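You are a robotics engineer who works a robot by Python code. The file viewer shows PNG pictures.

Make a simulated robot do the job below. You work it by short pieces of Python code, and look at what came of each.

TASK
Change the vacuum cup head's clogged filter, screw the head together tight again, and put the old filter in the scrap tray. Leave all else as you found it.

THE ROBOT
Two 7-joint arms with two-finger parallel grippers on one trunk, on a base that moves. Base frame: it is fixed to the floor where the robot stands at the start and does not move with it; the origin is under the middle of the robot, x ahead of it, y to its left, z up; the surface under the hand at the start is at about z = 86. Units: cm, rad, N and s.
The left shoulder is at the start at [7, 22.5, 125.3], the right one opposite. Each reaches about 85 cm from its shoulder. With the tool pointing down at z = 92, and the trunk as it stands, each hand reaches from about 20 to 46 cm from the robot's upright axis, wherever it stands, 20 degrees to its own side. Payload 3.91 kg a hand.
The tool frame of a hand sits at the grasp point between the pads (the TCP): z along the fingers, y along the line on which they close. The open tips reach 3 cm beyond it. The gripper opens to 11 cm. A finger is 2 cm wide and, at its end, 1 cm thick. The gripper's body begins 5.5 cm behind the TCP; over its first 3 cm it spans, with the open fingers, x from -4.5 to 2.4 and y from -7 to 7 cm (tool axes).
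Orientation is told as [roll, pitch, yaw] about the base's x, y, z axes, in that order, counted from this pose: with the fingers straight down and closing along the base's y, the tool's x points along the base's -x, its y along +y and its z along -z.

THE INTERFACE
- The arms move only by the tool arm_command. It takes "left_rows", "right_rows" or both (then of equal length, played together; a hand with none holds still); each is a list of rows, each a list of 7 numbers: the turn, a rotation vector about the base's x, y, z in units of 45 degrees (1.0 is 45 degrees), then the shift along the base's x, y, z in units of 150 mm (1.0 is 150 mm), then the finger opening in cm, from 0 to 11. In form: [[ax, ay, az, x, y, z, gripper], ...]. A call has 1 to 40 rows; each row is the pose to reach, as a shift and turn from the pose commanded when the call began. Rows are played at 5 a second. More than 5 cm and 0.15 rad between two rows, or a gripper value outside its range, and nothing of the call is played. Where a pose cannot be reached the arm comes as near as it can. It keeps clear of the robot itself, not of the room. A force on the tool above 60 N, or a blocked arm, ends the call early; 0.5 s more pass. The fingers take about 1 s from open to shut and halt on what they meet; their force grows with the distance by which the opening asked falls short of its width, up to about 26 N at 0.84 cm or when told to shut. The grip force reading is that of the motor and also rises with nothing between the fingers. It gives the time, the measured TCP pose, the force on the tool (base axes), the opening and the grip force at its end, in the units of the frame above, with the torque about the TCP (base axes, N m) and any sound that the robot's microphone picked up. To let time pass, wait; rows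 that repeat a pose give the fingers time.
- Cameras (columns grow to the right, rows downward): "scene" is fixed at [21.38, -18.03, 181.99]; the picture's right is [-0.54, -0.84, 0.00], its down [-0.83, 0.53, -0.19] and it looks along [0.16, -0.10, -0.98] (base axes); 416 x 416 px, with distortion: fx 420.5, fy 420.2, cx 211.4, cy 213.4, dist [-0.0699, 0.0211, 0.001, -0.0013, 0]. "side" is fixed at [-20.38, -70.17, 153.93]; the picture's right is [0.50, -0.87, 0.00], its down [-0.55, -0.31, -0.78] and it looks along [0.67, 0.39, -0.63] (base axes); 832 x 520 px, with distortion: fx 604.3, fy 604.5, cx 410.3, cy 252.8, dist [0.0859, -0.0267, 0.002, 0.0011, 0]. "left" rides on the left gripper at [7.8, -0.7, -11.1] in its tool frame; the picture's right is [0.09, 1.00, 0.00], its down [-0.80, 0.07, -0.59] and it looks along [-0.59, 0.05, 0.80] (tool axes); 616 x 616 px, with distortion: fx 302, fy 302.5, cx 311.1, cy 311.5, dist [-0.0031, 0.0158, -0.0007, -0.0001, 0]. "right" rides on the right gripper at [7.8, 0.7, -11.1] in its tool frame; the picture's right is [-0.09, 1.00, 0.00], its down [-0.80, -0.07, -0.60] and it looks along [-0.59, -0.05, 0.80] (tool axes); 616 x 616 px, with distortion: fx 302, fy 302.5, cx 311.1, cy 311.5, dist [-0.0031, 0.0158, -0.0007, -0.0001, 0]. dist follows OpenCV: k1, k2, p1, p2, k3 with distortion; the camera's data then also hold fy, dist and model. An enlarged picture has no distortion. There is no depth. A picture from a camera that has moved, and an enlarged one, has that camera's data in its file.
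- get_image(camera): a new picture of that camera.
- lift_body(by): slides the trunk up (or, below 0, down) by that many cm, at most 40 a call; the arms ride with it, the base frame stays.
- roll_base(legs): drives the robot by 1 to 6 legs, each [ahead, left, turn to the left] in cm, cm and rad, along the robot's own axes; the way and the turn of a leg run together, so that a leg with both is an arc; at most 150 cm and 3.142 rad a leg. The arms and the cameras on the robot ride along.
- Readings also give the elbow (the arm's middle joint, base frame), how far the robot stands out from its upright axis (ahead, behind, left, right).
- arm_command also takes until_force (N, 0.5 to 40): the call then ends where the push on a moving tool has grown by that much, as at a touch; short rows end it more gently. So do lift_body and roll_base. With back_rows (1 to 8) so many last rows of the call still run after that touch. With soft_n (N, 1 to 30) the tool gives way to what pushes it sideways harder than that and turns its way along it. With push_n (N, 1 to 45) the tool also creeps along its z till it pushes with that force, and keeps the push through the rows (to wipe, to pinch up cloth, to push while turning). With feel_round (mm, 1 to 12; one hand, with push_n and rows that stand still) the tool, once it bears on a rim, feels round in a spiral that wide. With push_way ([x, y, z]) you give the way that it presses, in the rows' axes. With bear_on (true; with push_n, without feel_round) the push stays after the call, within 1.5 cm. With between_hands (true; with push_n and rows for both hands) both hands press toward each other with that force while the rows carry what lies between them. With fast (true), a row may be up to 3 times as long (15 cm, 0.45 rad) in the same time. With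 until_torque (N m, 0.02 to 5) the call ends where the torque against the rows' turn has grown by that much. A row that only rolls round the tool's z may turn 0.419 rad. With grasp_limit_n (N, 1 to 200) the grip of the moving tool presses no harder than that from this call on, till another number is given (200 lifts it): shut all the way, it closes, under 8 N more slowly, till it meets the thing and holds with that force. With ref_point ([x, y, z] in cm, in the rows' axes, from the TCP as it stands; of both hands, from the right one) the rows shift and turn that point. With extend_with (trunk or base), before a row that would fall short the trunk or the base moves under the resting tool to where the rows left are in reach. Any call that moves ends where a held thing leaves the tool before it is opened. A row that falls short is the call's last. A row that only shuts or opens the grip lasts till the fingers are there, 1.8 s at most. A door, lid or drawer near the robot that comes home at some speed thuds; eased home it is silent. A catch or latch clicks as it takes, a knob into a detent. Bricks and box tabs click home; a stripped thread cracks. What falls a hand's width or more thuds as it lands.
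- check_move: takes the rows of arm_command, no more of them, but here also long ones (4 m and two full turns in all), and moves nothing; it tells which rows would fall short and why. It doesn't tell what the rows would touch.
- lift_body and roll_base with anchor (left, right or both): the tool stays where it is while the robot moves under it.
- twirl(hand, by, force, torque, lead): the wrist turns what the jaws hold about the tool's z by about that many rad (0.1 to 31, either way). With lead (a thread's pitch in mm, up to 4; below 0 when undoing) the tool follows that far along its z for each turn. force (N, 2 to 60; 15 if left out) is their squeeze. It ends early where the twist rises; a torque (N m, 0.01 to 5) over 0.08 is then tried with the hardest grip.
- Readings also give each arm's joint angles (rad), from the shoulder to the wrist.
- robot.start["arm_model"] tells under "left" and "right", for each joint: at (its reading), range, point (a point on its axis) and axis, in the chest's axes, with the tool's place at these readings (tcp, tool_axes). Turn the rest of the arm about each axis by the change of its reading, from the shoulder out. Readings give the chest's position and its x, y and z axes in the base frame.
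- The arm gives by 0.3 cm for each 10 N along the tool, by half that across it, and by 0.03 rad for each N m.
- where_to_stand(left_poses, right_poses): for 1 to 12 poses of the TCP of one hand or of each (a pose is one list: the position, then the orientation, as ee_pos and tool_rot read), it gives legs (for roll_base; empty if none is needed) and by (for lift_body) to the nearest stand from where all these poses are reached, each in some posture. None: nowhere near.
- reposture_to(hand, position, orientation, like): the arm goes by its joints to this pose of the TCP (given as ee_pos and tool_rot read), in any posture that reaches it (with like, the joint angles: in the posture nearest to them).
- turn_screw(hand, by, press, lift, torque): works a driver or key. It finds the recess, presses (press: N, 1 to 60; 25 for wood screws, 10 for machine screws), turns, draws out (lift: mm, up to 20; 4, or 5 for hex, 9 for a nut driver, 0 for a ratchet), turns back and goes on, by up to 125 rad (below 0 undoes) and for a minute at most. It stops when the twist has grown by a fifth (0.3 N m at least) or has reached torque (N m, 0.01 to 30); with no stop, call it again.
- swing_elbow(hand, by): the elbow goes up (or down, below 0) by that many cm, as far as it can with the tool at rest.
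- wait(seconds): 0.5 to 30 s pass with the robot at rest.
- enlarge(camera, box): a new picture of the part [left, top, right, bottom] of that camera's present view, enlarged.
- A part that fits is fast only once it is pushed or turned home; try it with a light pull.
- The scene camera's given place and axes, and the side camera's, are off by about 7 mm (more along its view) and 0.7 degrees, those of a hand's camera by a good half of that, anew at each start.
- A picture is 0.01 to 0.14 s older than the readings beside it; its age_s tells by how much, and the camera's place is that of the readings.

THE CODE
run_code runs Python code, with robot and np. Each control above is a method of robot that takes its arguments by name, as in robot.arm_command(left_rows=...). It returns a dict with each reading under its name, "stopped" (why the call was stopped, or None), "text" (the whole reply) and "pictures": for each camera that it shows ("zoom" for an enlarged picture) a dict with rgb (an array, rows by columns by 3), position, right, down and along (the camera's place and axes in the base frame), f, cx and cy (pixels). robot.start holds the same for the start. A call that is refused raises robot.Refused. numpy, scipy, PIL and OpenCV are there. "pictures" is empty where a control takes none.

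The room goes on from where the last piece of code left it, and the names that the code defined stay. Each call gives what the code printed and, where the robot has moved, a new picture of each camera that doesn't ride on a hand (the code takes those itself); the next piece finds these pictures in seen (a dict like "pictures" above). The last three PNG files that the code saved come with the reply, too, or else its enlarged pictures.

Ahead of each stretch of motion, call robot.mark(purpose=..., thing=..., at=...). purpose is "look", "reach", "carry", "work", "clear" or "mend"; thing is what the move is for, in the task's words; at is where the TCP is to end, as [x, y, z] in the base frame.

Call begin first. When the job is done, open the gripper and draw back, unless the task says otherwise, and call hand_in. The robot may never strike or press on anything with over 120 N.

Request:
begin()

```text
The code runs in /workdir/runs/start0.
clock: 0.0
left_ee_pos: [49.0, -7.59, 120.19]
left_tool_rot: [0.0, 0.001, -0.001]
left_contact_force: [0.2, 0.3, 0.6]
left_torque: [0.04, -0.02, -0.02]
left_grip_width: 11.0
left_gripper_force: 0.0
left_joint angles: [2.599, -0.223, -2.37, 1.358, -0.618, 1.173, -2.95]
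left_elbow: [23.26, 14.3, 149.41]
right_ee_pos: [32.11, -45.36, 120.53]
right_tool_rot: [0.002, 0.002, 0.001]
right_contact_force: [-0.2, -0.4, 0.9]
right_torque: [0.0, 0.03, 0.0]
right_grip_width: 11.02
right_gripper_force: 0.0
right_joint angles: [0.33, 2.36, -0.155, 1.991, -1.464, 0.775, 1.836]
right_elbow: [2.03, -43.71, 145.89]
trunk travel left (down, up): [-74.8, 19.2]
robot x, y, heading: [0.13, 0.14, -0.003]
stands out: [53.5, 26.5, 28.8, 52.3]
chest position: [0.35, -0.31, 125.35]
chest axes: [[1.0, 0.0, -0.003], [0.0, 1.0, 0.0023], [0.003, -0.0023, 1.0]]
at 0 s; pictures: scene, side
```

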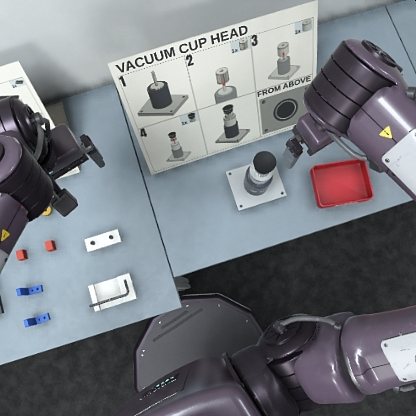

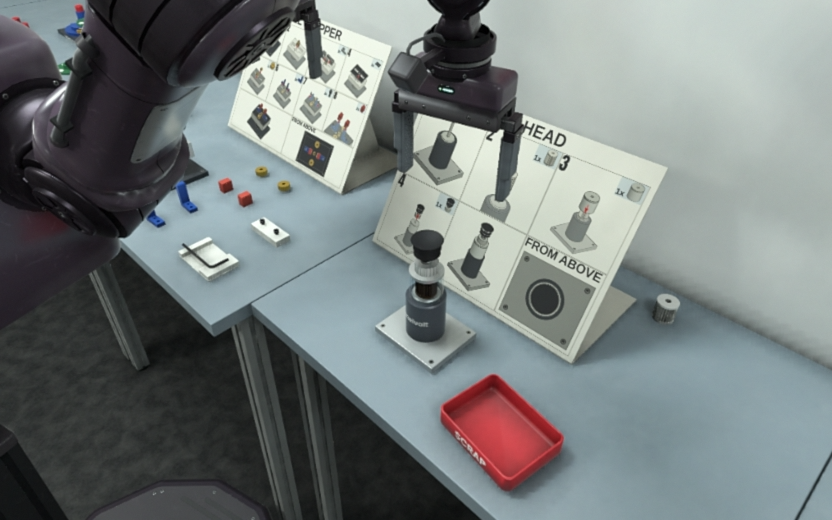

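```python
from PIL import Image
import cv2
def save(p,name):
    Image.fromarray(p['rgb']).save(name)
print(robot.start.keys())
r=robot.enlarge(camera='scene',box=[100,0,330,180]); save(r['pictures']['zoom'],'a.png')
r=robot.enlarge(camera='side',box=[360,100,680,380]); save(r['pictures']['zoom'],'b.png')
r=robot.enlarge(camera='side',box=[360,220,500,380]); save(r['pictures']['zoom'],'c.png')
print(r['text']); print({k:v for k,v in r['pictures']['zoom'].items() if k!='rgb'}, r['pictures']['zoom']['rgb'].shape)
```

```text
dict_keys(['stopped', 'text', 'clock', 'left_ee_pos', 'left_tool_rot', 'left_contact_force', 'left_torque', 'left_grip_width', 'left_gripper_force', 'left_joint angles', 'left_elbow', 'right_ee_pos', 'right_tool_rot', 'right_contact_force', 'right_torque', 'right_grip_width', 'right_gripper_force', 'right_joint angles', 'right_elbow', 'trunk travel left (down, up)', 'robot x, y, heading', 'stands out', 'chest position', 'chest axes', 'pictures', 'arm_model'])
3.25 times; it has an f, cx and cy of its own
{'position': array([-20.38, -70.17, 153.93]), 'right': array([ 0.4964, -0.8681,  0.    ]), 'down': array([-0.5473, -0.313 , -0.7762]), 'along': array([ 0.6738,  0.3853, -0.6305]), 'f': 1966.5, 'cx': 352.1, 'cy': 106.5, 'age_s': 0.05} (518, 832, 3)
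at 0 s; pictures: a.png, b.png, c.png
```

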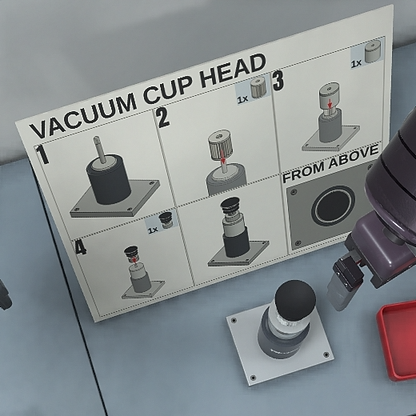

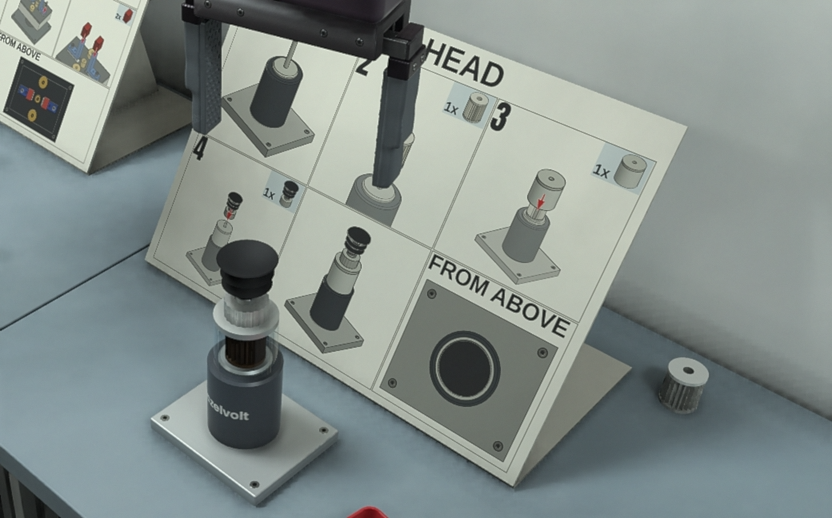

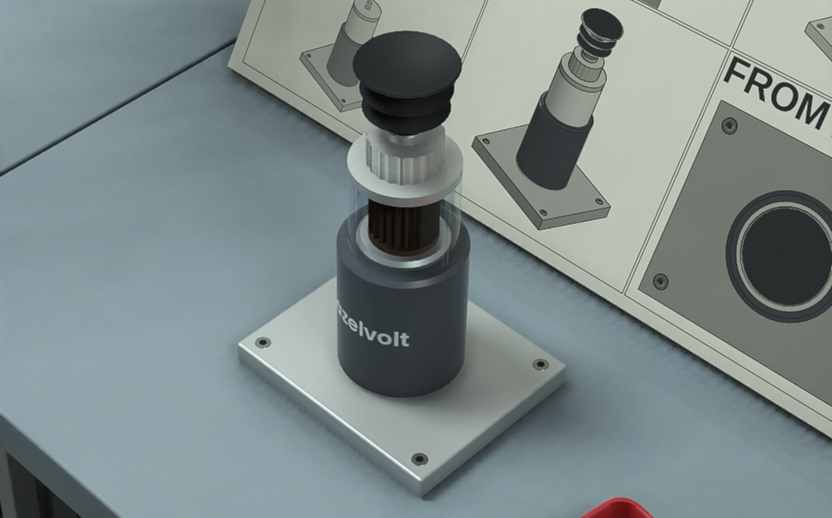

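```python
def zoom(cam,box,name=None,scale=1):
    p=robot.enlarge(camera=cam,box=box)['pictures']['zoom']
    if name:
        im=Image.fromarray(p['rgb'])
        if scale!=1: im=im.resize((int(im.width*scale),int(im.height*scale)),Image.LANCZOS)
        im.save(name)
    return p
ims=[zoom('scene',b)['rgb'] for b in ([120,55,190,125],[185,35,255,105],[250,15,320,85],[140,105,210,175],[195,90,265,160],[225,140,295,210])]
Image.fromarray(np.vstack([np.hstack(ims[:3]),np.hstack(ims[3:])])).save('a.png')
pr=robot.get_image(camera='right')['pictures']['right']; save(pr,'b.png')
pl=robot.get_image(camera='left')['pictures']['left']; save(pl,'c.png')
print({k:v for k,v in pr.items() if k!='rgb'})
print(robot.start['arm_model'])
```

```text
{'position': array([ 24.34, -44.64, 131.75]), 'right': array([0.087 , 0.9962, 0.0021]), 'down': array([ 0.8019, -0.0714,  0.5932]), 'along': array([ 0.5912, -0.0499, -0.8051]), 'f': 302.0, 'cx': 311.1, 'cy': 311.5, 'fy': 302.5, 'dist': array([-0.0031,  0.0158, -0.0007, -0.0001,  0.    ]), 'model': 'radial', 'age_s': 0.045}
{'left': {'at': [2.59862, -0.22288, -2.36981, 1.35787, -0.61697, 1.17251, -2.94996], 'range': [[-1.15192, 2.96706], [-0.40143, 2.56563], [-2.56563, 2.56563], [0.03491, 2.51327], [-1.46608, 1.46608], [-2.00713, 2.00713], [-3.00197, 3.00197]], 'point': [[6.63, 15.79, 0.0], [6.63, 22.79, -0.01], [11.14, 20.82, 7.52], [22.74, 14.86, 24.1], [41.43, -5.58, 17.08], [48.23, -6.91, 14.21], [48.25, -6.93, 8.71]], 'axis': [[0.0, -1.0, 0.0023], [-0.8577, 0.0012, 0.5141], [-0.5014, 0.2191, -0.837], [0.6797, 0.6984, -0.2243], [-0.3769, 0.0701, -0.9236], [0.1903, 0.9817, -0.0031], [-0.0042, 0.004, 1.0]], 'slides': [False, False, False, False, False, False, False], 'tcp': [48.31, -6.99, -4.79], 'tool_axes': [[-1.0, -0.0003, -0.0042], [-0.0003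, 1.0, -0.004], [0.0042, -0.004, -1.0]]}, 'right': {'at': [0.33039, 2.35899, -0.15464, 1.9909, -1.46363, 0.77528, 1.83574], 'range': [[-1.15192, 2.96706], [-0.40143, 2.56563], [-2.56563, 2.56563], [0.03491, 2.51327], [-1.46608, 1.46608], [-2.00713, 2.00713], [-3.00197, 3.00197]], 'point': [[6.63, -15.21, 0.07], [6.63, -22.21, 0.09], [4.54, -28.54, 6.14], [1.61, -43.53, 20.68], [29.89, -39.56, 20.03], [31.29, -44.64, 14.7], [31.32, -44.66, 9.2]], 'axis': [[0.0, -1.0, 0.0023], [-0.945, -0.0008, -0.3271], [-0.2319, -0.7036, 0.6717], [-0.0825, 0.7022, 0.7072], [0.1835, -0.6867, 0.7033], [0.9651, 0.2618, 0.0038], [0.0049, -0.0037, -1.0]], 'slides': [False, False, False, False, False, False, False], 'tcp': [31.39, -44.71, -4.3], 'tool_axes': [[-1.0, 0.0001, -0.0049], [0.0002, 1.0, -0.0037], [0.0049, -0.0037, -1.0]]}}
at 0 s; pictures: a.png, b.png, c.png
```

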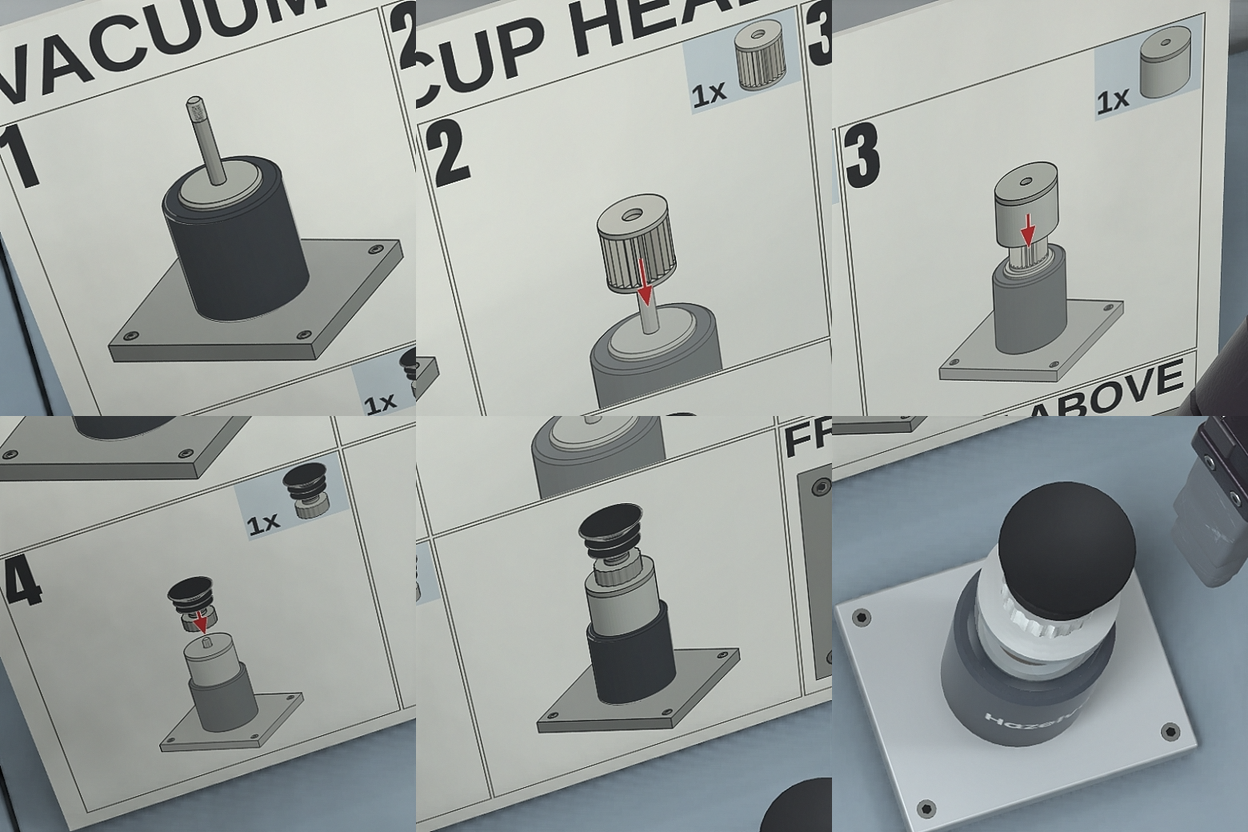

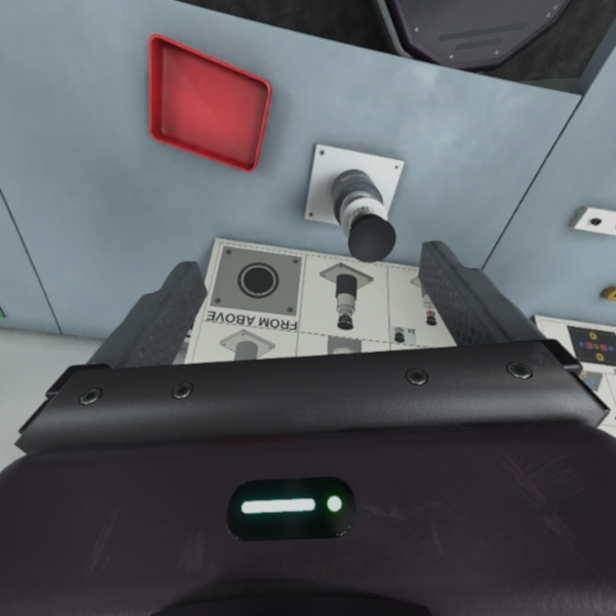

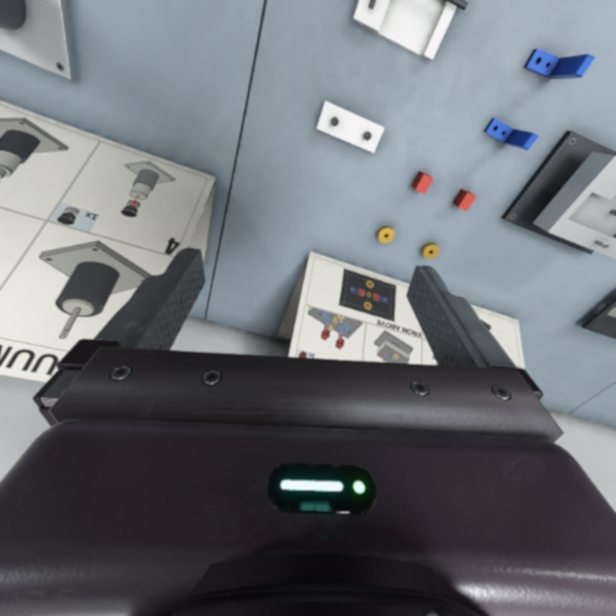

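```python
def ray(p,u,v):
    fx=p['f']; fy=p.get('fy',fx)
    if 'dist' in p and p['dist'] is not None:
        K=np.array([[fx,0,p['cx']],[0,fy,p['cy']],[0,0,1]])
        xy=cv2.undistortPoints(np.array([[[u,v]]],float),K,np.array(p['dist'],float))[0,0]
    else: xy=np.array([(u-p['cx'])/fx,(v-p['cy'])/fy])
    d=xy[0]*np.array(p['right'])+xy[1]*np.array(p['down'])+np.array(p['along'])
    return np.array(p['position'],float),d/np.linalg.norm(d)
def onz(p,u,v,z):
    o,d=ray(p,u,v); return o+d*(z-o[2])/d[2]
def proj(p,X):
    X=np.atleast_2d(np.array(X,float))-np.array(p['position'])
    c=np.stack([X@np.array(p['right']),X@np.array(p['down']),X@np.array(p['along'])],1)
    fx=p['f']; fy=p.get('fy',fx)
    K=np.array([[fx,0,p['cx']],[0,fy,p['cy']],[0,0,1]])
    D=np.array(p['dist'],float) if p.get('dist') is not None else np.zeros(5)
    return cv2.projectPoints(c,np.zeros(3),np.zeros(3),K,D)[0][:,0]
def tri(*rs):
    A=np.zeros((3,3));b=np.zeros(3)
    for o,d in rs:
        M=np.eye(3)-np.outer(d,d);A+=M;b+=M@o
    X=np.linalg.solve(A,b)
    return X,[round(float(np.linalg.norm(np.cross(X-o,d))),2) for o,d in rs]
np.set_printoptions(precision=2,suppress=True)
ps=robot.get_image(camera='side')['pictures']['side']; pc=robot.get_image(camera='scene')['pictures']['scene']
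zs=zoom('side',[360,220,500,380]); zc=zoom('scene',[220,140,295,215],'a.png',2); zr=zoom('right',[290,135,420,265],'b.png',1.5)
zf=zoom('side',[600,260,740,345],'c.png')
print('spare',onz(ps,664,316,86))
for n,(u,v) in dict(cardL=(373,240),cardR=(572,362),cardRback=(636,300),plate1=(376,330),plate2=(433,372),plate3=(475,338),tray1=(441,410),tray2=(495,376),tray3=(563,437),tray4=(509,480),corner=(252,304)).items(): print(n,onz(ps,u,v,86))
for z in (zs,zc,zr): print(z['rgb'].shape,z['f'],z['cx'],z['cy'])
```

```text
spare [ 58.32 -70.68  86.  ]
cardL [ 52.05 -20.89  86.  ]
cardR [ 42.1  -61.39  86.  ]
cardRback [ 59.82 -66.11  86.  ]
plate1 [ 33.26 -33.42  86.  ]
plate2 [ 30.38 -44.88  86.  ]
plate3 [ 39.32 -47.32  86.  ]
tray1 [ 25.2  -48.85  86.  ]
tray2 [ 34.14 -52.83  86.  ]
tray3 [ 29.43 -64.25  86.  ]
tray4 [ 20.42 -60.55  86.  ]
corner [ 28.29 -13.04  86.  ]
(518, 832, 3) 1966.5 352.1 106.5
(416, 416, 3) 2316.2 -47.4 407.0
(616, 616, 3) 1431.2 100.0 834.5
at 0 s; pictures: a.png, b.png, c.png
```

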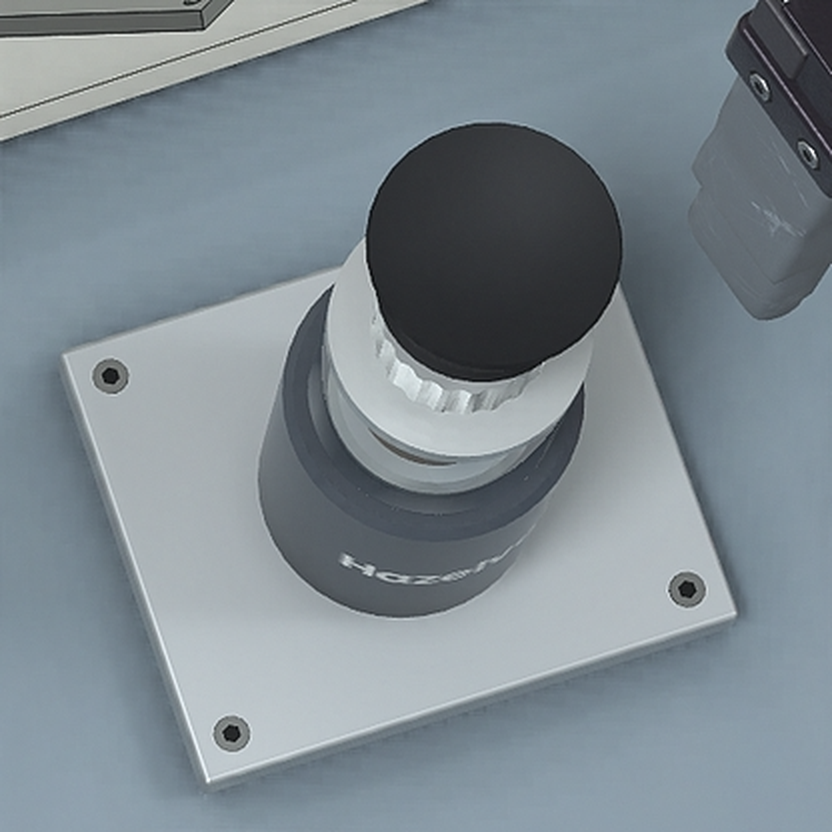

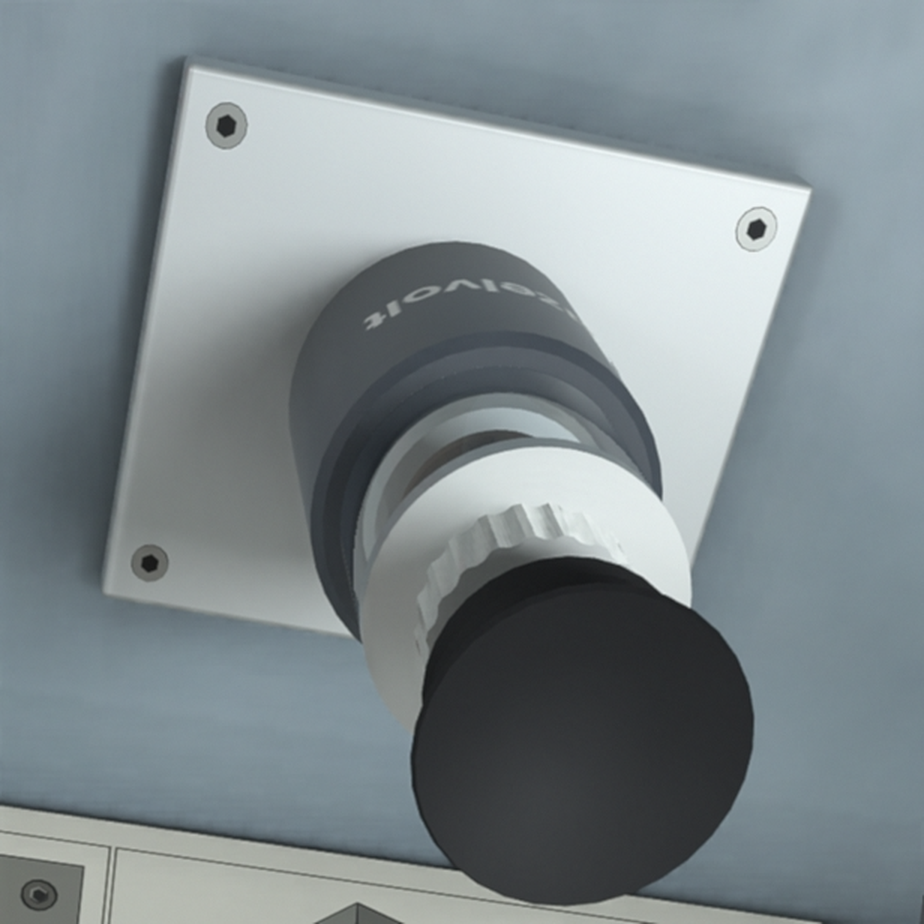

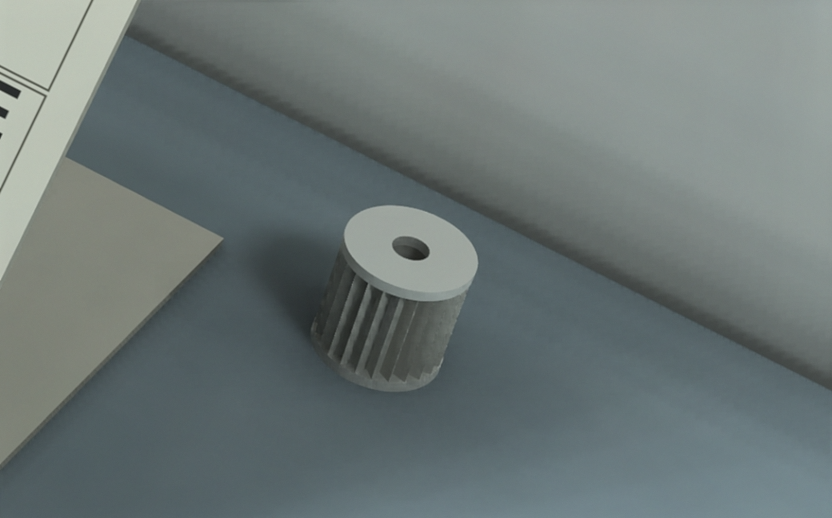

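```python
def S(p,u,v,s=1): return ray(p,(u+.5)/s-.5,(v+.5)/s-.5)
FL=tri(S(zs,262.5,342.5),S(zc,231,733,2),S(zr,756.5,229,1.5));print(FL)
FR=tri(S(zs,419.5,459.5),S(zc,687,589.5,2),S(zr,226,125.5,1.5));print(FR)
BR=tri(S(zs,540.5,364.5),S(zr,149.5,563,1.5));print(BR)
BL=tri(S(zc,110,376,2),ray(pl,60,67));print(BL)
print('centre',(FL[0]+BR[0])/2)
print('cup',tri(S(zs,407,63),S(zc,494,245,2),S(zr,583,742,1.5)))
print('pairs',tri(S(zs,407,63),S(zc,494,245,2)),tri(S(zs,407,63),S(zr,583,742,1.5)),tri(S(zc,494,245,2),S(zr,583,742,1.5)))
zs2=zoom('side',[360,222,500,309],'a.png',1.5)
zoom('side',[0,0,416,260],'b.png',1.5)
zoom('scene',[300,0,416,116],'c.png',1.5)
```

```text
(array([ 34.09, -34.12,  86.92]), [0.23, 0.4, 0.43])
(array([ 31.5 , -44.  ,  86.74]), [0.13, 0.38, 0.32])
(array([ 39.68, -45.95,  86.16]), [0.08, 0.08])
(array([ 42.09, -36.44,  87.34]), [0.03, 0.03])
centre [ 36.88 -40.04  86.54]
cup (array([ 36.73, -40.01, 103.95]), [0.15, 0.21, 0.32])
pairs (array([ 36.81, -40.17, 103.87]), [0.07, 0.07]) (array([ 36.89, -39.82, 103.62]), [0.21, 0.21]) (array([ 36.53, -39.9 , 104.62]), [0.2, 0.2])
at 0 s; pictures: a.png, b.png, c.png
```

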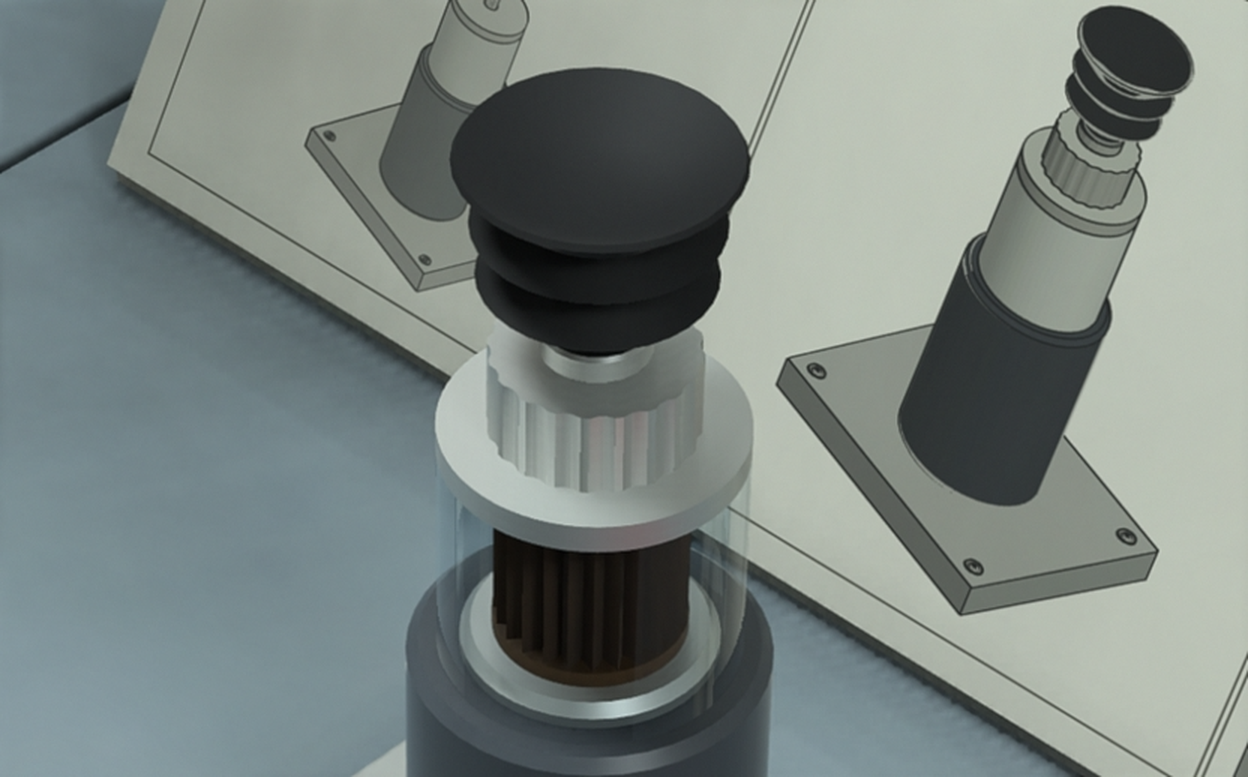

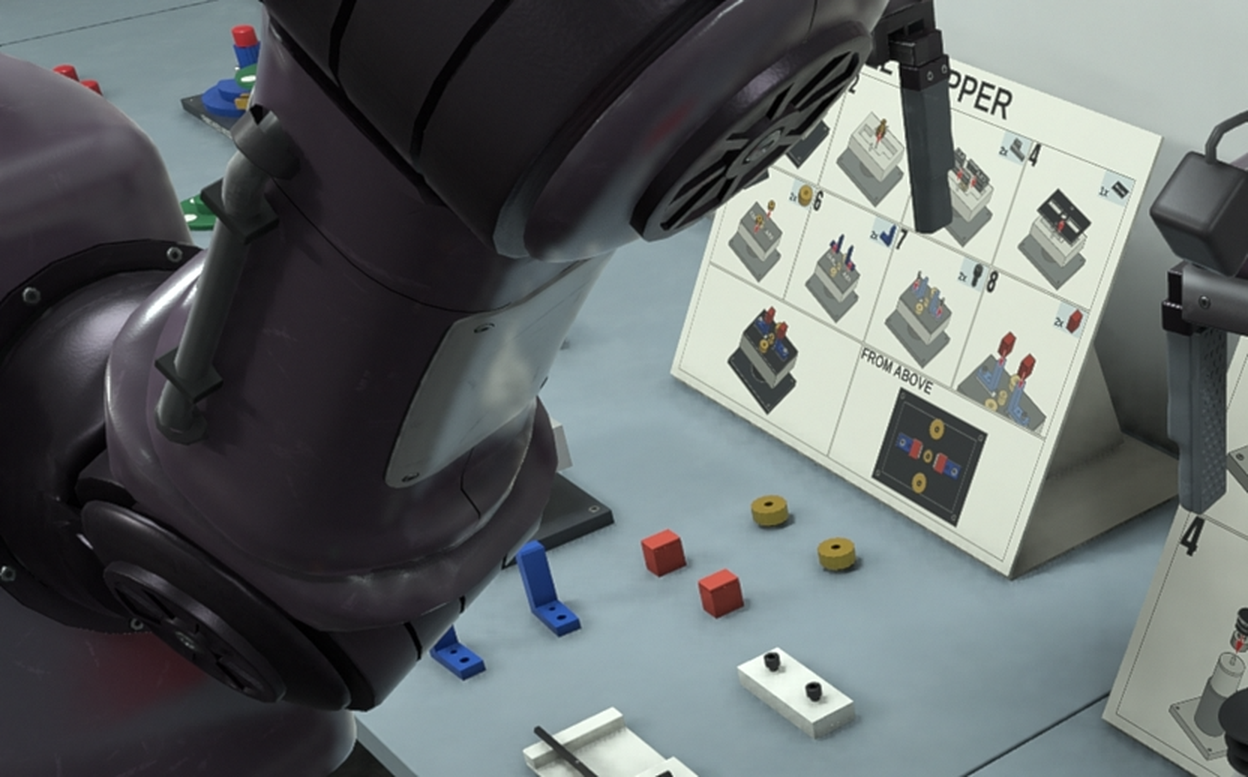

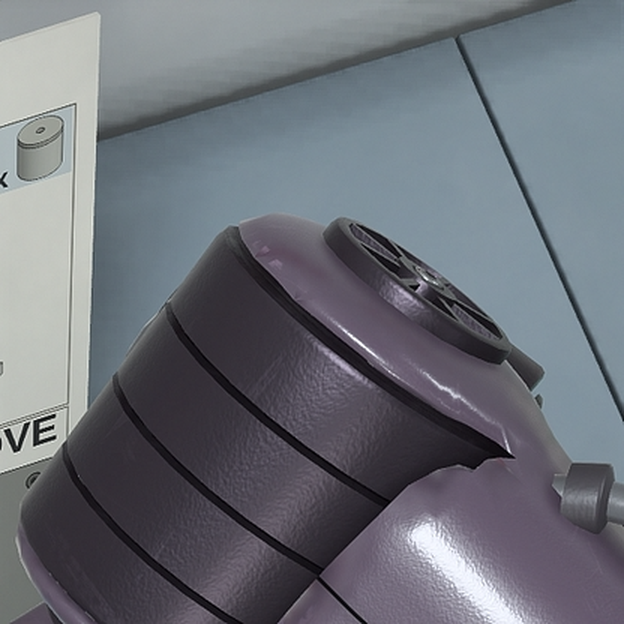

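```python
zfl=zoom('right',[120,245,230,355]); zfr=zoom('right',[400,230,510,340])
Image.fromarray(np.hstack([zfl['rgb'],zfr['rgb']])).save('a.png')
a=zoom('left',[20,240,130,350]); b=zoom('left',[50,140,180,270])
Image.fromarray(np.hstack([a['rgb'],b['rgb']])).save('b.png')
zg=zoom('side',[370,60,550,215],'c.png',1.5)
print('card top right',tri(ray(ps,667,168),ray(pc,318,2)))
def axis_z(p,v,s,xy):
    zz=np.linspace(84,110,2601); uv=proj(p,np.c_[np.full_like(zz,xy[0]),np.full_like(zz,xy[1]),zz])
    i=np.argmin(abs(uv[:,1]-((v+.5)/s-.5))); X=np.r_[xy,zz[i]]
    return zz[i],(X-p['position'])@p['along']/p['f']/s
for n,v,w in (('cup',156,299),('b1',225,260),('b2',275,245),('nut top',350,218),('bowl top',424,318),('lid bottom',449,316),('filter bottom',620,198),('body top',645,367)):
    z,k=axis_z(zs2,v,1.5,[36.81,-40.15]); print(n,round(z,2),round(w*k,2))
print('wall',onz(ps,640,276,86),onz(ps,830,372,86))
```

```text
card top right (array([ 56.41, -64.86, 111.94]), [0.03, 0.03])
cup 103.84 4.53
b1 102.51 3.98
b2 101.52 3.78
nut top 100.02 3.4
bowl top 98.5 5.01
lid bottom 97.97 5.0
filter bottom 94.3 3.22
body top 93.74 5.99
wall [ 66.06 -65.25  86.  ] [ 58.48 -92.42  86.  ]
at 0 s; pictures: a.png, b.png, c.png
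```

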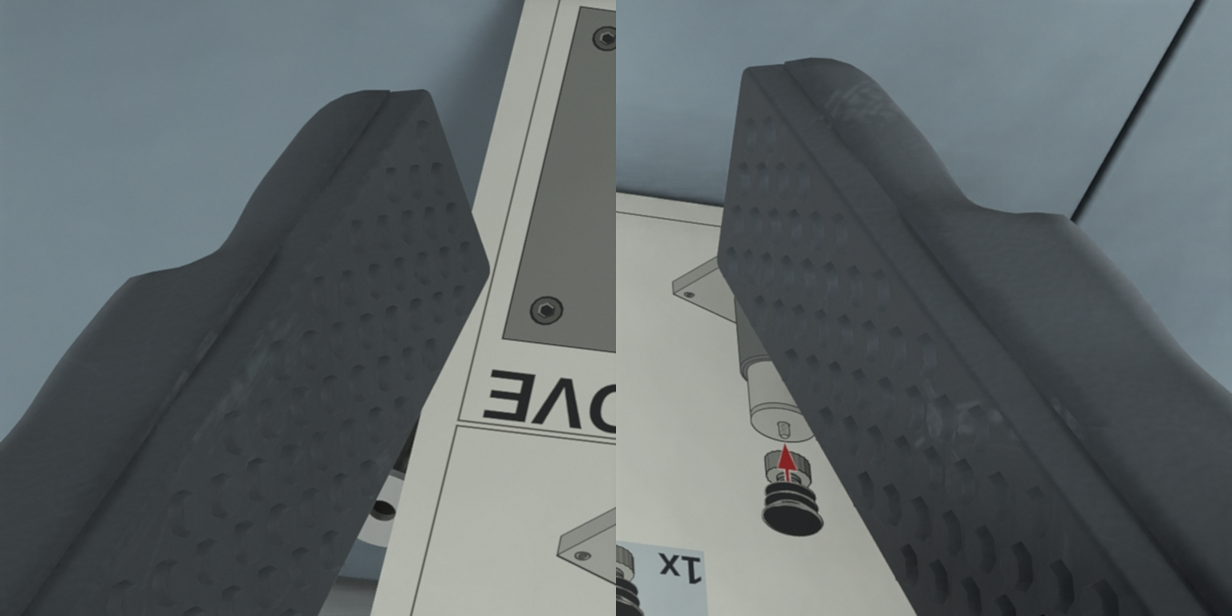

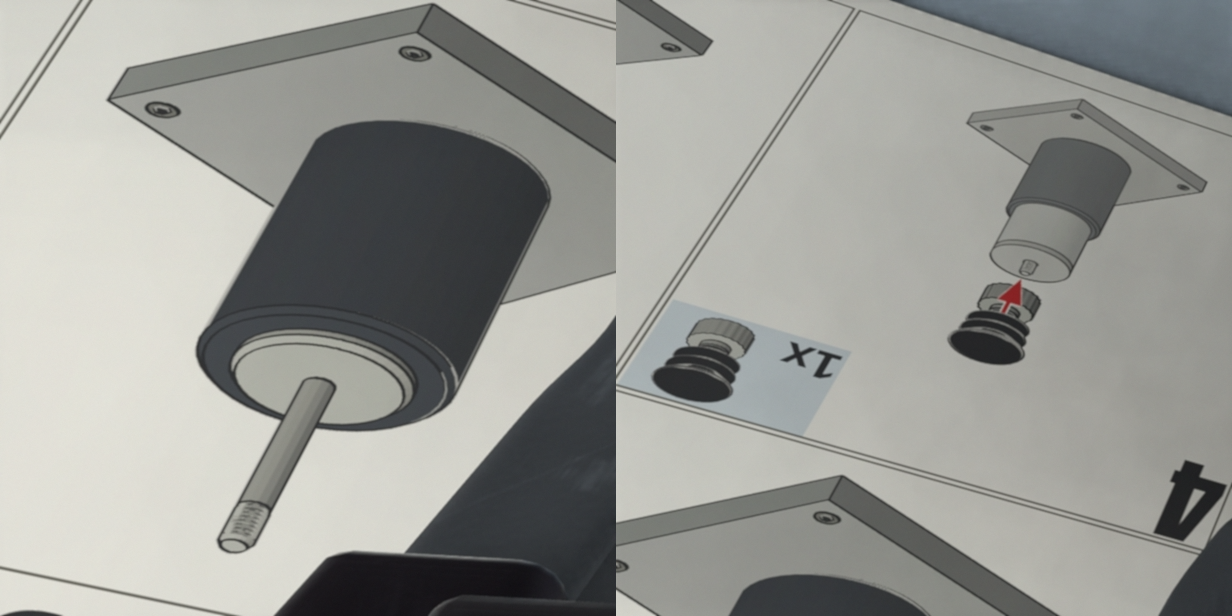

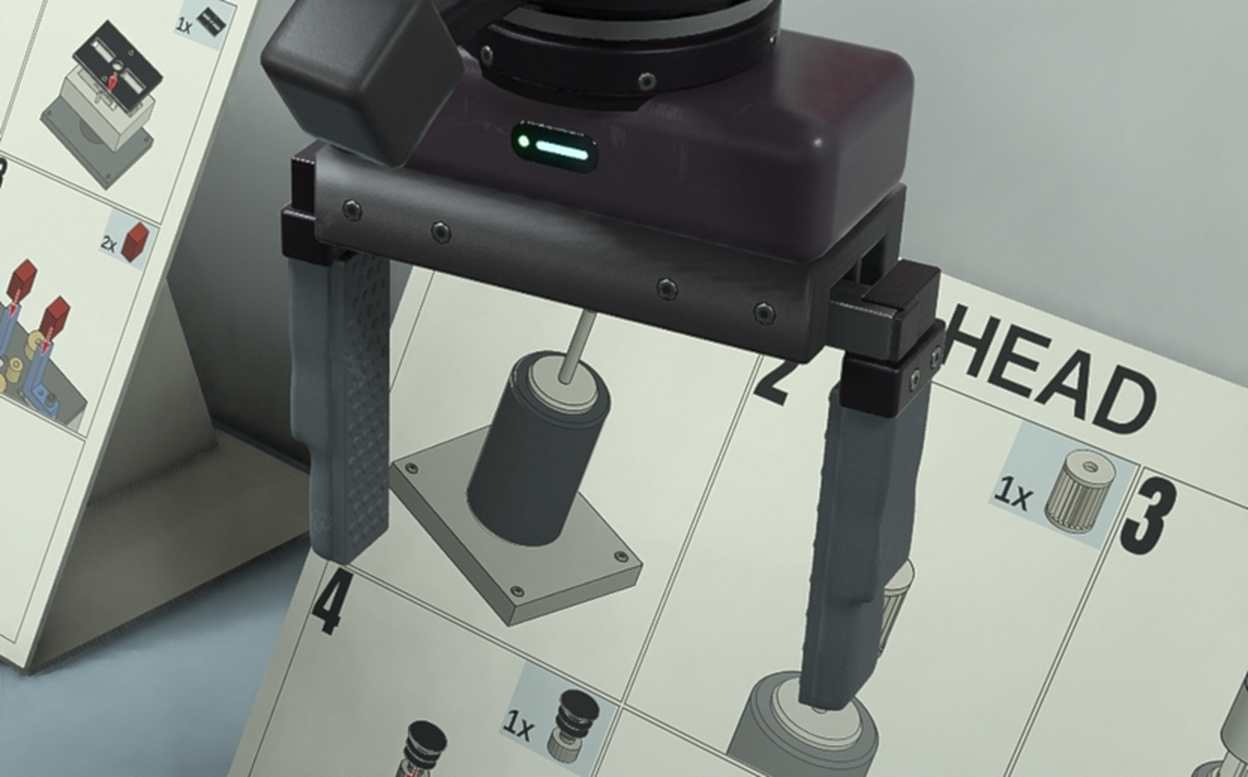

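```python
from scipy.spatial.transform import Rotation as Rot
from scipy.optimize import least_squares
R0=np.diag([-1.,1,-1])
def Rtool(rpy): return Rot.from_euler('xyz',rpy).as_matrix()@R0
st=robot.start
P0=np.array(st['right_ee_pos']);Rt0=Rtool(st['right_tool_rot'])
def toolray(p,u,v,P,R):
    o,d=ray(p,u,v); return R.T@(o-P),R.T@d
tips=[(zfl,429,90,-5.51),(zfl,490,271,-5.51),(zfr,128,68,5.51),(zfr,101,262,5.51)]
for p,u,v,y in tips:
    o,d=toolray(p,u,v,P0,Rt0); print(o,o+d*(y-o[1])/d[1],o+d*(3-o[2])/d[2])
def f(x):
    out=[]
    for (p,u,v,y),sx in zip(tips,(1,-1,1,-1)):
        o,d=toolray(p,u,v,P0,Rt0); d=Rot.from_rotvec(x[3:6]).apply(d); o=o+x[:3]
        out+=list(np.cross(np.array([sx*x[6],y,3])-o,d)/0.02)
    return np.r_[out,x[:3]/0.4,x[3:6]/0.007]
s=least_squares(f,[0,0,0,0,0,0,1]); print(np.round(s.x,3).tolist(),s.cost)
def rows_to(P,R,poses):
    return [list(Rot.from_matrix(Rr@R.T).as_rotvec()/(np.pi/4))+list((np.array(p)-P)/15)+[g] for p,Rr,g in poses]
print(robot.check_move(right_rows=rows_to(P0,Rt0,[([36.8,-40.1,102],Rtool([0,0,0]),7)]))['text'])
for tilt in (0,30,45,60):
  for az in (-15,-30,-45):
    Rr=Rot.from_euler('z',np.radians(az)).as_matrix()@Rot.from_euler('y',-np.radians(tilt)).as_matrix()@R0
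    print(tilt,az,robot.check_move(right_rows=rows_to(P0,Rt0,[([40,-68,105],Rr,7),([58.3,-70.7,89],Rr,7)]))['text'])
```

```text
[  7.79   0.75 -11.2 ] [ 1.4  -5.51  2.34] [ 1.09 -5.82  3.  ]
[  7.79   0.75 -11.2 ] [-0.49 -5.51  2.3 ] [-0.92 -5.83  3.  ]
[  7.79   0.75 -11.2 ] [1.46 5.51 2.26] [1.11 5.77 3.  ]
[  7.79   0.75 -11.2 ] [-0.42  5.51  2.25] [-0.88  5.77  3.  ]
[-0.488, -0.039, 0.698, -0.002, 0.0, 0.001, 0.95] 2.5834184187275335
every row is in reach
0 -15 right hand would fall short: row 2 (row 2: joint 1 at its end (1 is at the shoulder); short by 13.2 cm and 0.0 rad; no clear posture reaches the last pose from here; it does with the base 7.1 cm ahead and -7.1 to the left and the trunk moved by -15.0; with extend_with the robot looks for a place from which the rows are in reach)
0 -30 right hand would fall short: row 2 (row 2: joint 1 at its end (1 is at the shoulder); short by 13.2 cm and 0.0 rad; no clear posture reaches the last pose from here; it does with the base 7.1 cm ahead and -7.1 to the left and the trunk moved by -15.0; with extend_with the robot looks for a place from which the rows are in reach)
0 -45 right hand would fall short: row 2 (row 2: joint 1, 7 at its end (1 is at the shoulder); short by 13.1 cm and 0.0 rad; no clear posture reaches the last pose from here; it does with the base 7.1 cm ahead and -7.1 to the left and the trunk moved by -15.0; with extend_with the robot looks for a place from which the rows are in reach)
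30 -15 every row is in reach
30 -30 every row is in reach
30 -45 every row is in reach
45 -15 every row is in reach
45 -30 every row is in reach
45 -45 every row is in reach
60 -15 every row is in reach
60 -30 every row is in reach
60 -45 every row is in reach
at 0 s; pictures: scene, side
```

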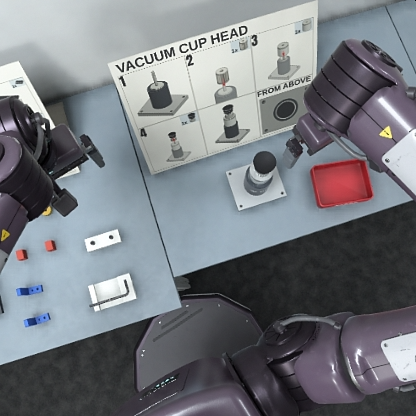

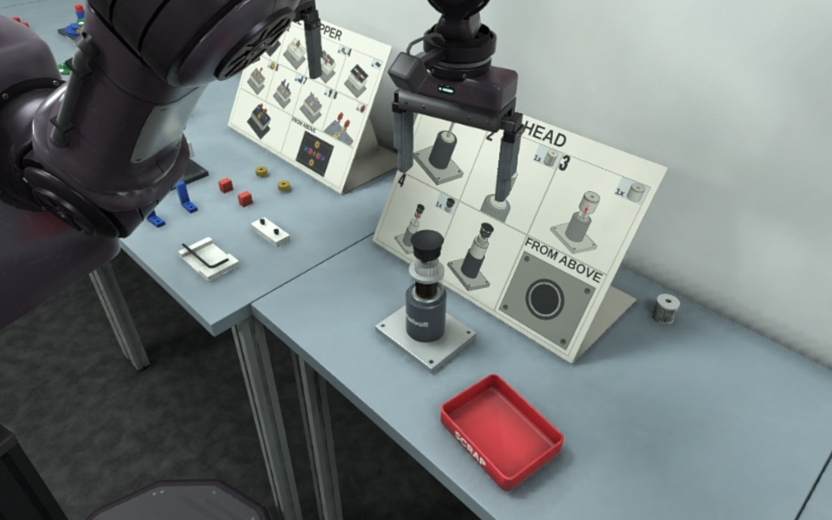

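```python
from scipy.spatial.transform import Slerp
cur={'P':P0.copy(),'R':Rt0.copy(),'g':11.0}
meas={}
def upd(r,sync=False):
    meas['P']=np.array(r['right_ee_pos'],float);meas['R']=Rtool(r['right_tool_rot']);meas['r']=r
    if sync or r.get('stopped'): cur['P']=meas['P'].copy();cur['R']=meas['R'].copy()
    print('t',r['clock'],'pos',r['right_ee_pos'],'rot',r['right_tool_rot'],'F',r['right_contact_force'],'T',r['right_torque'],'w',r['right_grip_width'],'gf',r['right_gripper_force'],'q',r['right_joint angles'],'stop',r['stopped'])
    extra=[l for l in r['text'].split('\n') if not l.startswith(('left_','right_','clock','trunk','robot x','stands','chest'))]
    if extra: print(extra)
    return r
def path(wps,v=3.5,w=0.12,blend=2.0):
    # wps: list of (pos,R,grip); rounded corners, eased ends
    Ps=[cur['P']]+[np.array(a[0],float) for a in wps]; Rs=[cur['R']]+[a[1] for a in wps]; gs=[cur['g']]+[a[2] for a in wps]
    T=[0]
    for i in range(len(wps)):
        T.append(T[-1]+max(np.linalg.norm(Ps[i+1]-Ps[i])/v,Rot.from_matrix(Rs[i+1]@Rs[i].T).magnitude()/w,1e-3))
    T=np.array(T);Ps=np.array(Ps); sl=Slerp(T,Rot.from_matrix(Rs))
    lin=lambda t:np.array([np.interp(t,T,Ps[:,k]) for k in range(3)])
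    def pos(t):
        for i in range(1,len(T)-1):
            h=min(blend/v,(T[i]-T[i-1])/2,(T[i+1]-T[i])/2)
            if abs(t-T[i])<h:
                u=(t-T[i]+h)/(2*h); return (1-u)**2*lin(T[i]-h)+2*u*(1-u)*Ps[i]+u*u*lin(T[i]+h)
        return lin(t)
    n=int(np.ceil(T[-1]+1.5)); sp=np.ones(n)
    if n>=4: sp[0]=.5;sp[-1]=.35;sp[-2]=.75
    elif n==3: sp[0]=.6;sp[-1]=.5
    ts=np.cumsum(sp)/sp.sum()*T[-1]; ts[-1]=T[-1]
    return [(pos(t),sl(t).as_matrix(),float(np.interp(t,T,gs))) for t in ts]
def play(poses,**kw):
    r=robot.arm_command(right_rows=rows_to(cur['P'],cur['R'],poses),**kw)
    cur['P']=np.array(poses[-1][0],float);cur['R']=poses[-1][1];cur['g']=poses[-1][2]
    return upd(r,sync=('push_n' in kw or 'soft_n' in kw))
def go(wps,v=3.5,w=0.12,blend=2.0,**kw): return play(path(wps,v,w,blend),**kw)
def chk(wps): print(robot.check_move(right_rows=rows_to(cur['P'],cur['R'],path(wps)))['text'])
def Ry(deg): return Rtool([0,0,np.radians(deg)])
wp=[([36.8,-40.0,109.5],Ry(60),8.0)]
chk(wp)
robot.mark(purpose='reach',thing='vacuum cup',at=[36.8,-40.0,102])
go(wp)
P1=meas['P'].copy();R1=meas['R'].copy()
p1=robot.get_image(camera='right')['pictures']['right']; save(p1,'a.png')
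zs3=zoom('side',[350,150,530,300],'b.png',1.5)
```

```text
every row is in reach
t 3.4 pos [36.69, -39.87, 109.7] rot [-0.004, 0.002, 1.048] F [1.0, -0.4, 0.5] T [-0.02, 0.01, 0.0] w 8.11 gf 0.2 q [0.03, 2.314, -0.099, 2.142, -1.068, 0.569, 1.196] stop None
["right joints allow a turn about the tool's z of: [1.745, -4.189]"]
at 3 s; pictures: scene, side, a.png, b.png
```

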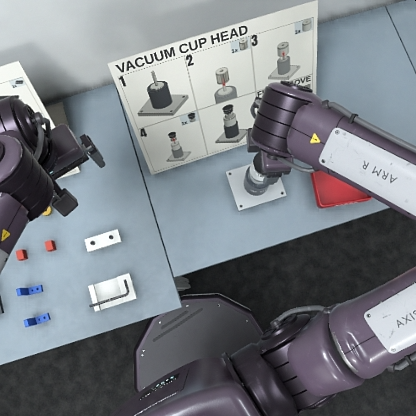

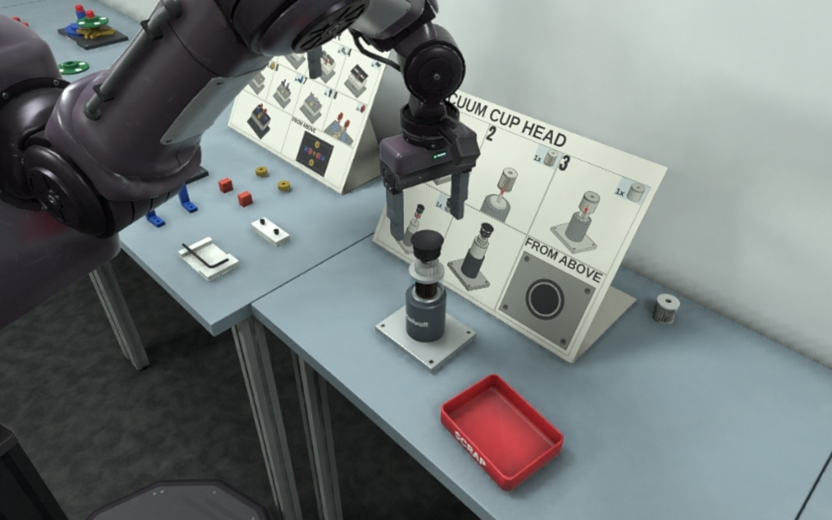

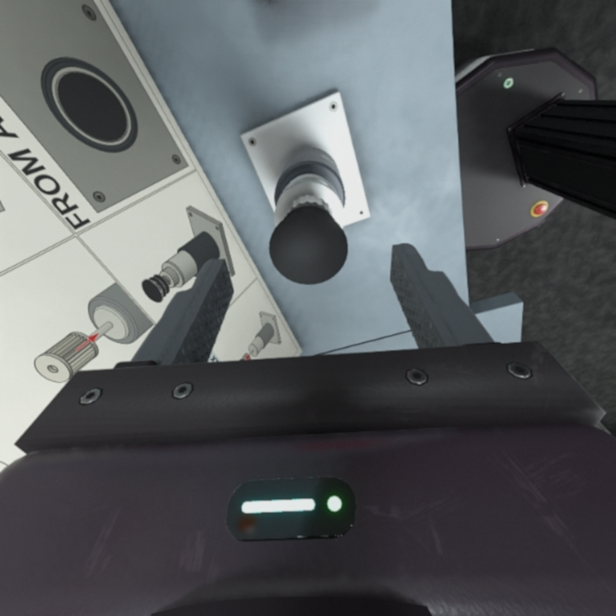

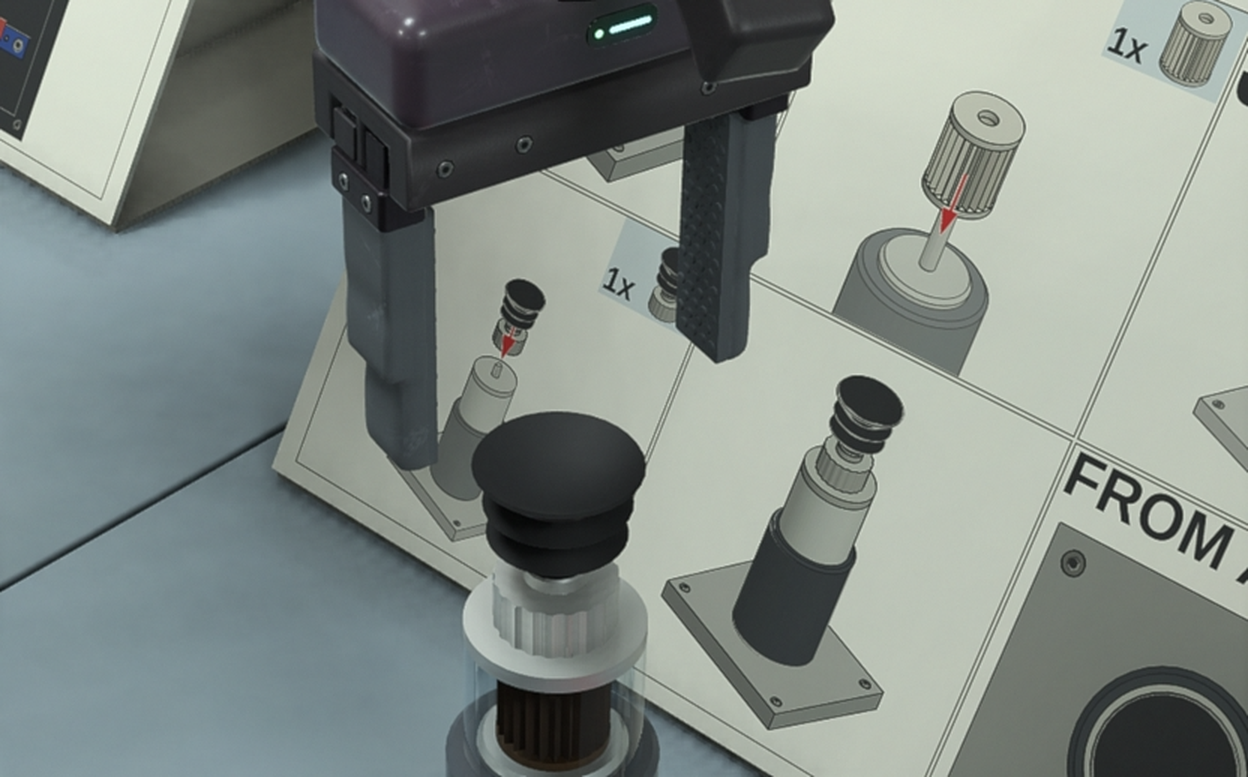

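```python
z1=zoom('right',[205,90,405,290],'a.png',2)
zfl1=zoom('right',[150,240,260,350]); zfr1=zoom('right',[370,230,480,340])
Image.fromarray(np.hstack([zfl1['rgb'],zfr1['rgb']])).save('b.png')
zc2=zoom('scene',[290,40,360,110],'c.png',2)
print(meas['r']['text'])
```

```text
clock: 3.4
left_ee_pos: [48.95, -7.61, 120.23]
left_tool_rot: [0.002, 0.003, -0.001]
left_contact_force: [0.4, -0.7, 0.8]
left_torque: [0.0, 0.0, 0.0]
left_grip_width: 11.0
left_gripper_force: 0.0
left_joint angles: [2.599, -0.223, -2.368, 1.358, -0.618, 1.175, -2.95]
left_elbow: [23.18, 14.5, 149.32]
right_ee_pos: [36.69, -39.87, 109.7]
right_tool_rot: [-0.004, 0.002, 1.048]
right_contact_force: [1.0, -0.4, 0.5]
right_torque: [-0.02, 0.01, 0.0]
right_grip_width: 8.11
right_gripper_force: 0.2
right_joint angles: [0.03, 2.314, -0.099, 2.142, -1.068, 0.569, 1.196]
right_elbow: [8.54, -44.56, 145.51]
right joints allow a turn about the tool's z of: [1.745, -4.189]
trunk travel left (down, up): [-74.8, 19.2]
robot x, y, heading: [0.13, 0.14, -0.003]
stands out: [53.5, 26.5, 28.8, 52.9]
chest position: [0.37, -0.29, 125.38]
chest axes: [[1.0, 0.0, -0.0031], [0.0, 1.0, 0.0022], [0.0031, -0.0022, 1.0]]
at 3 s; pictures: a.png, b.png, c.png
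```

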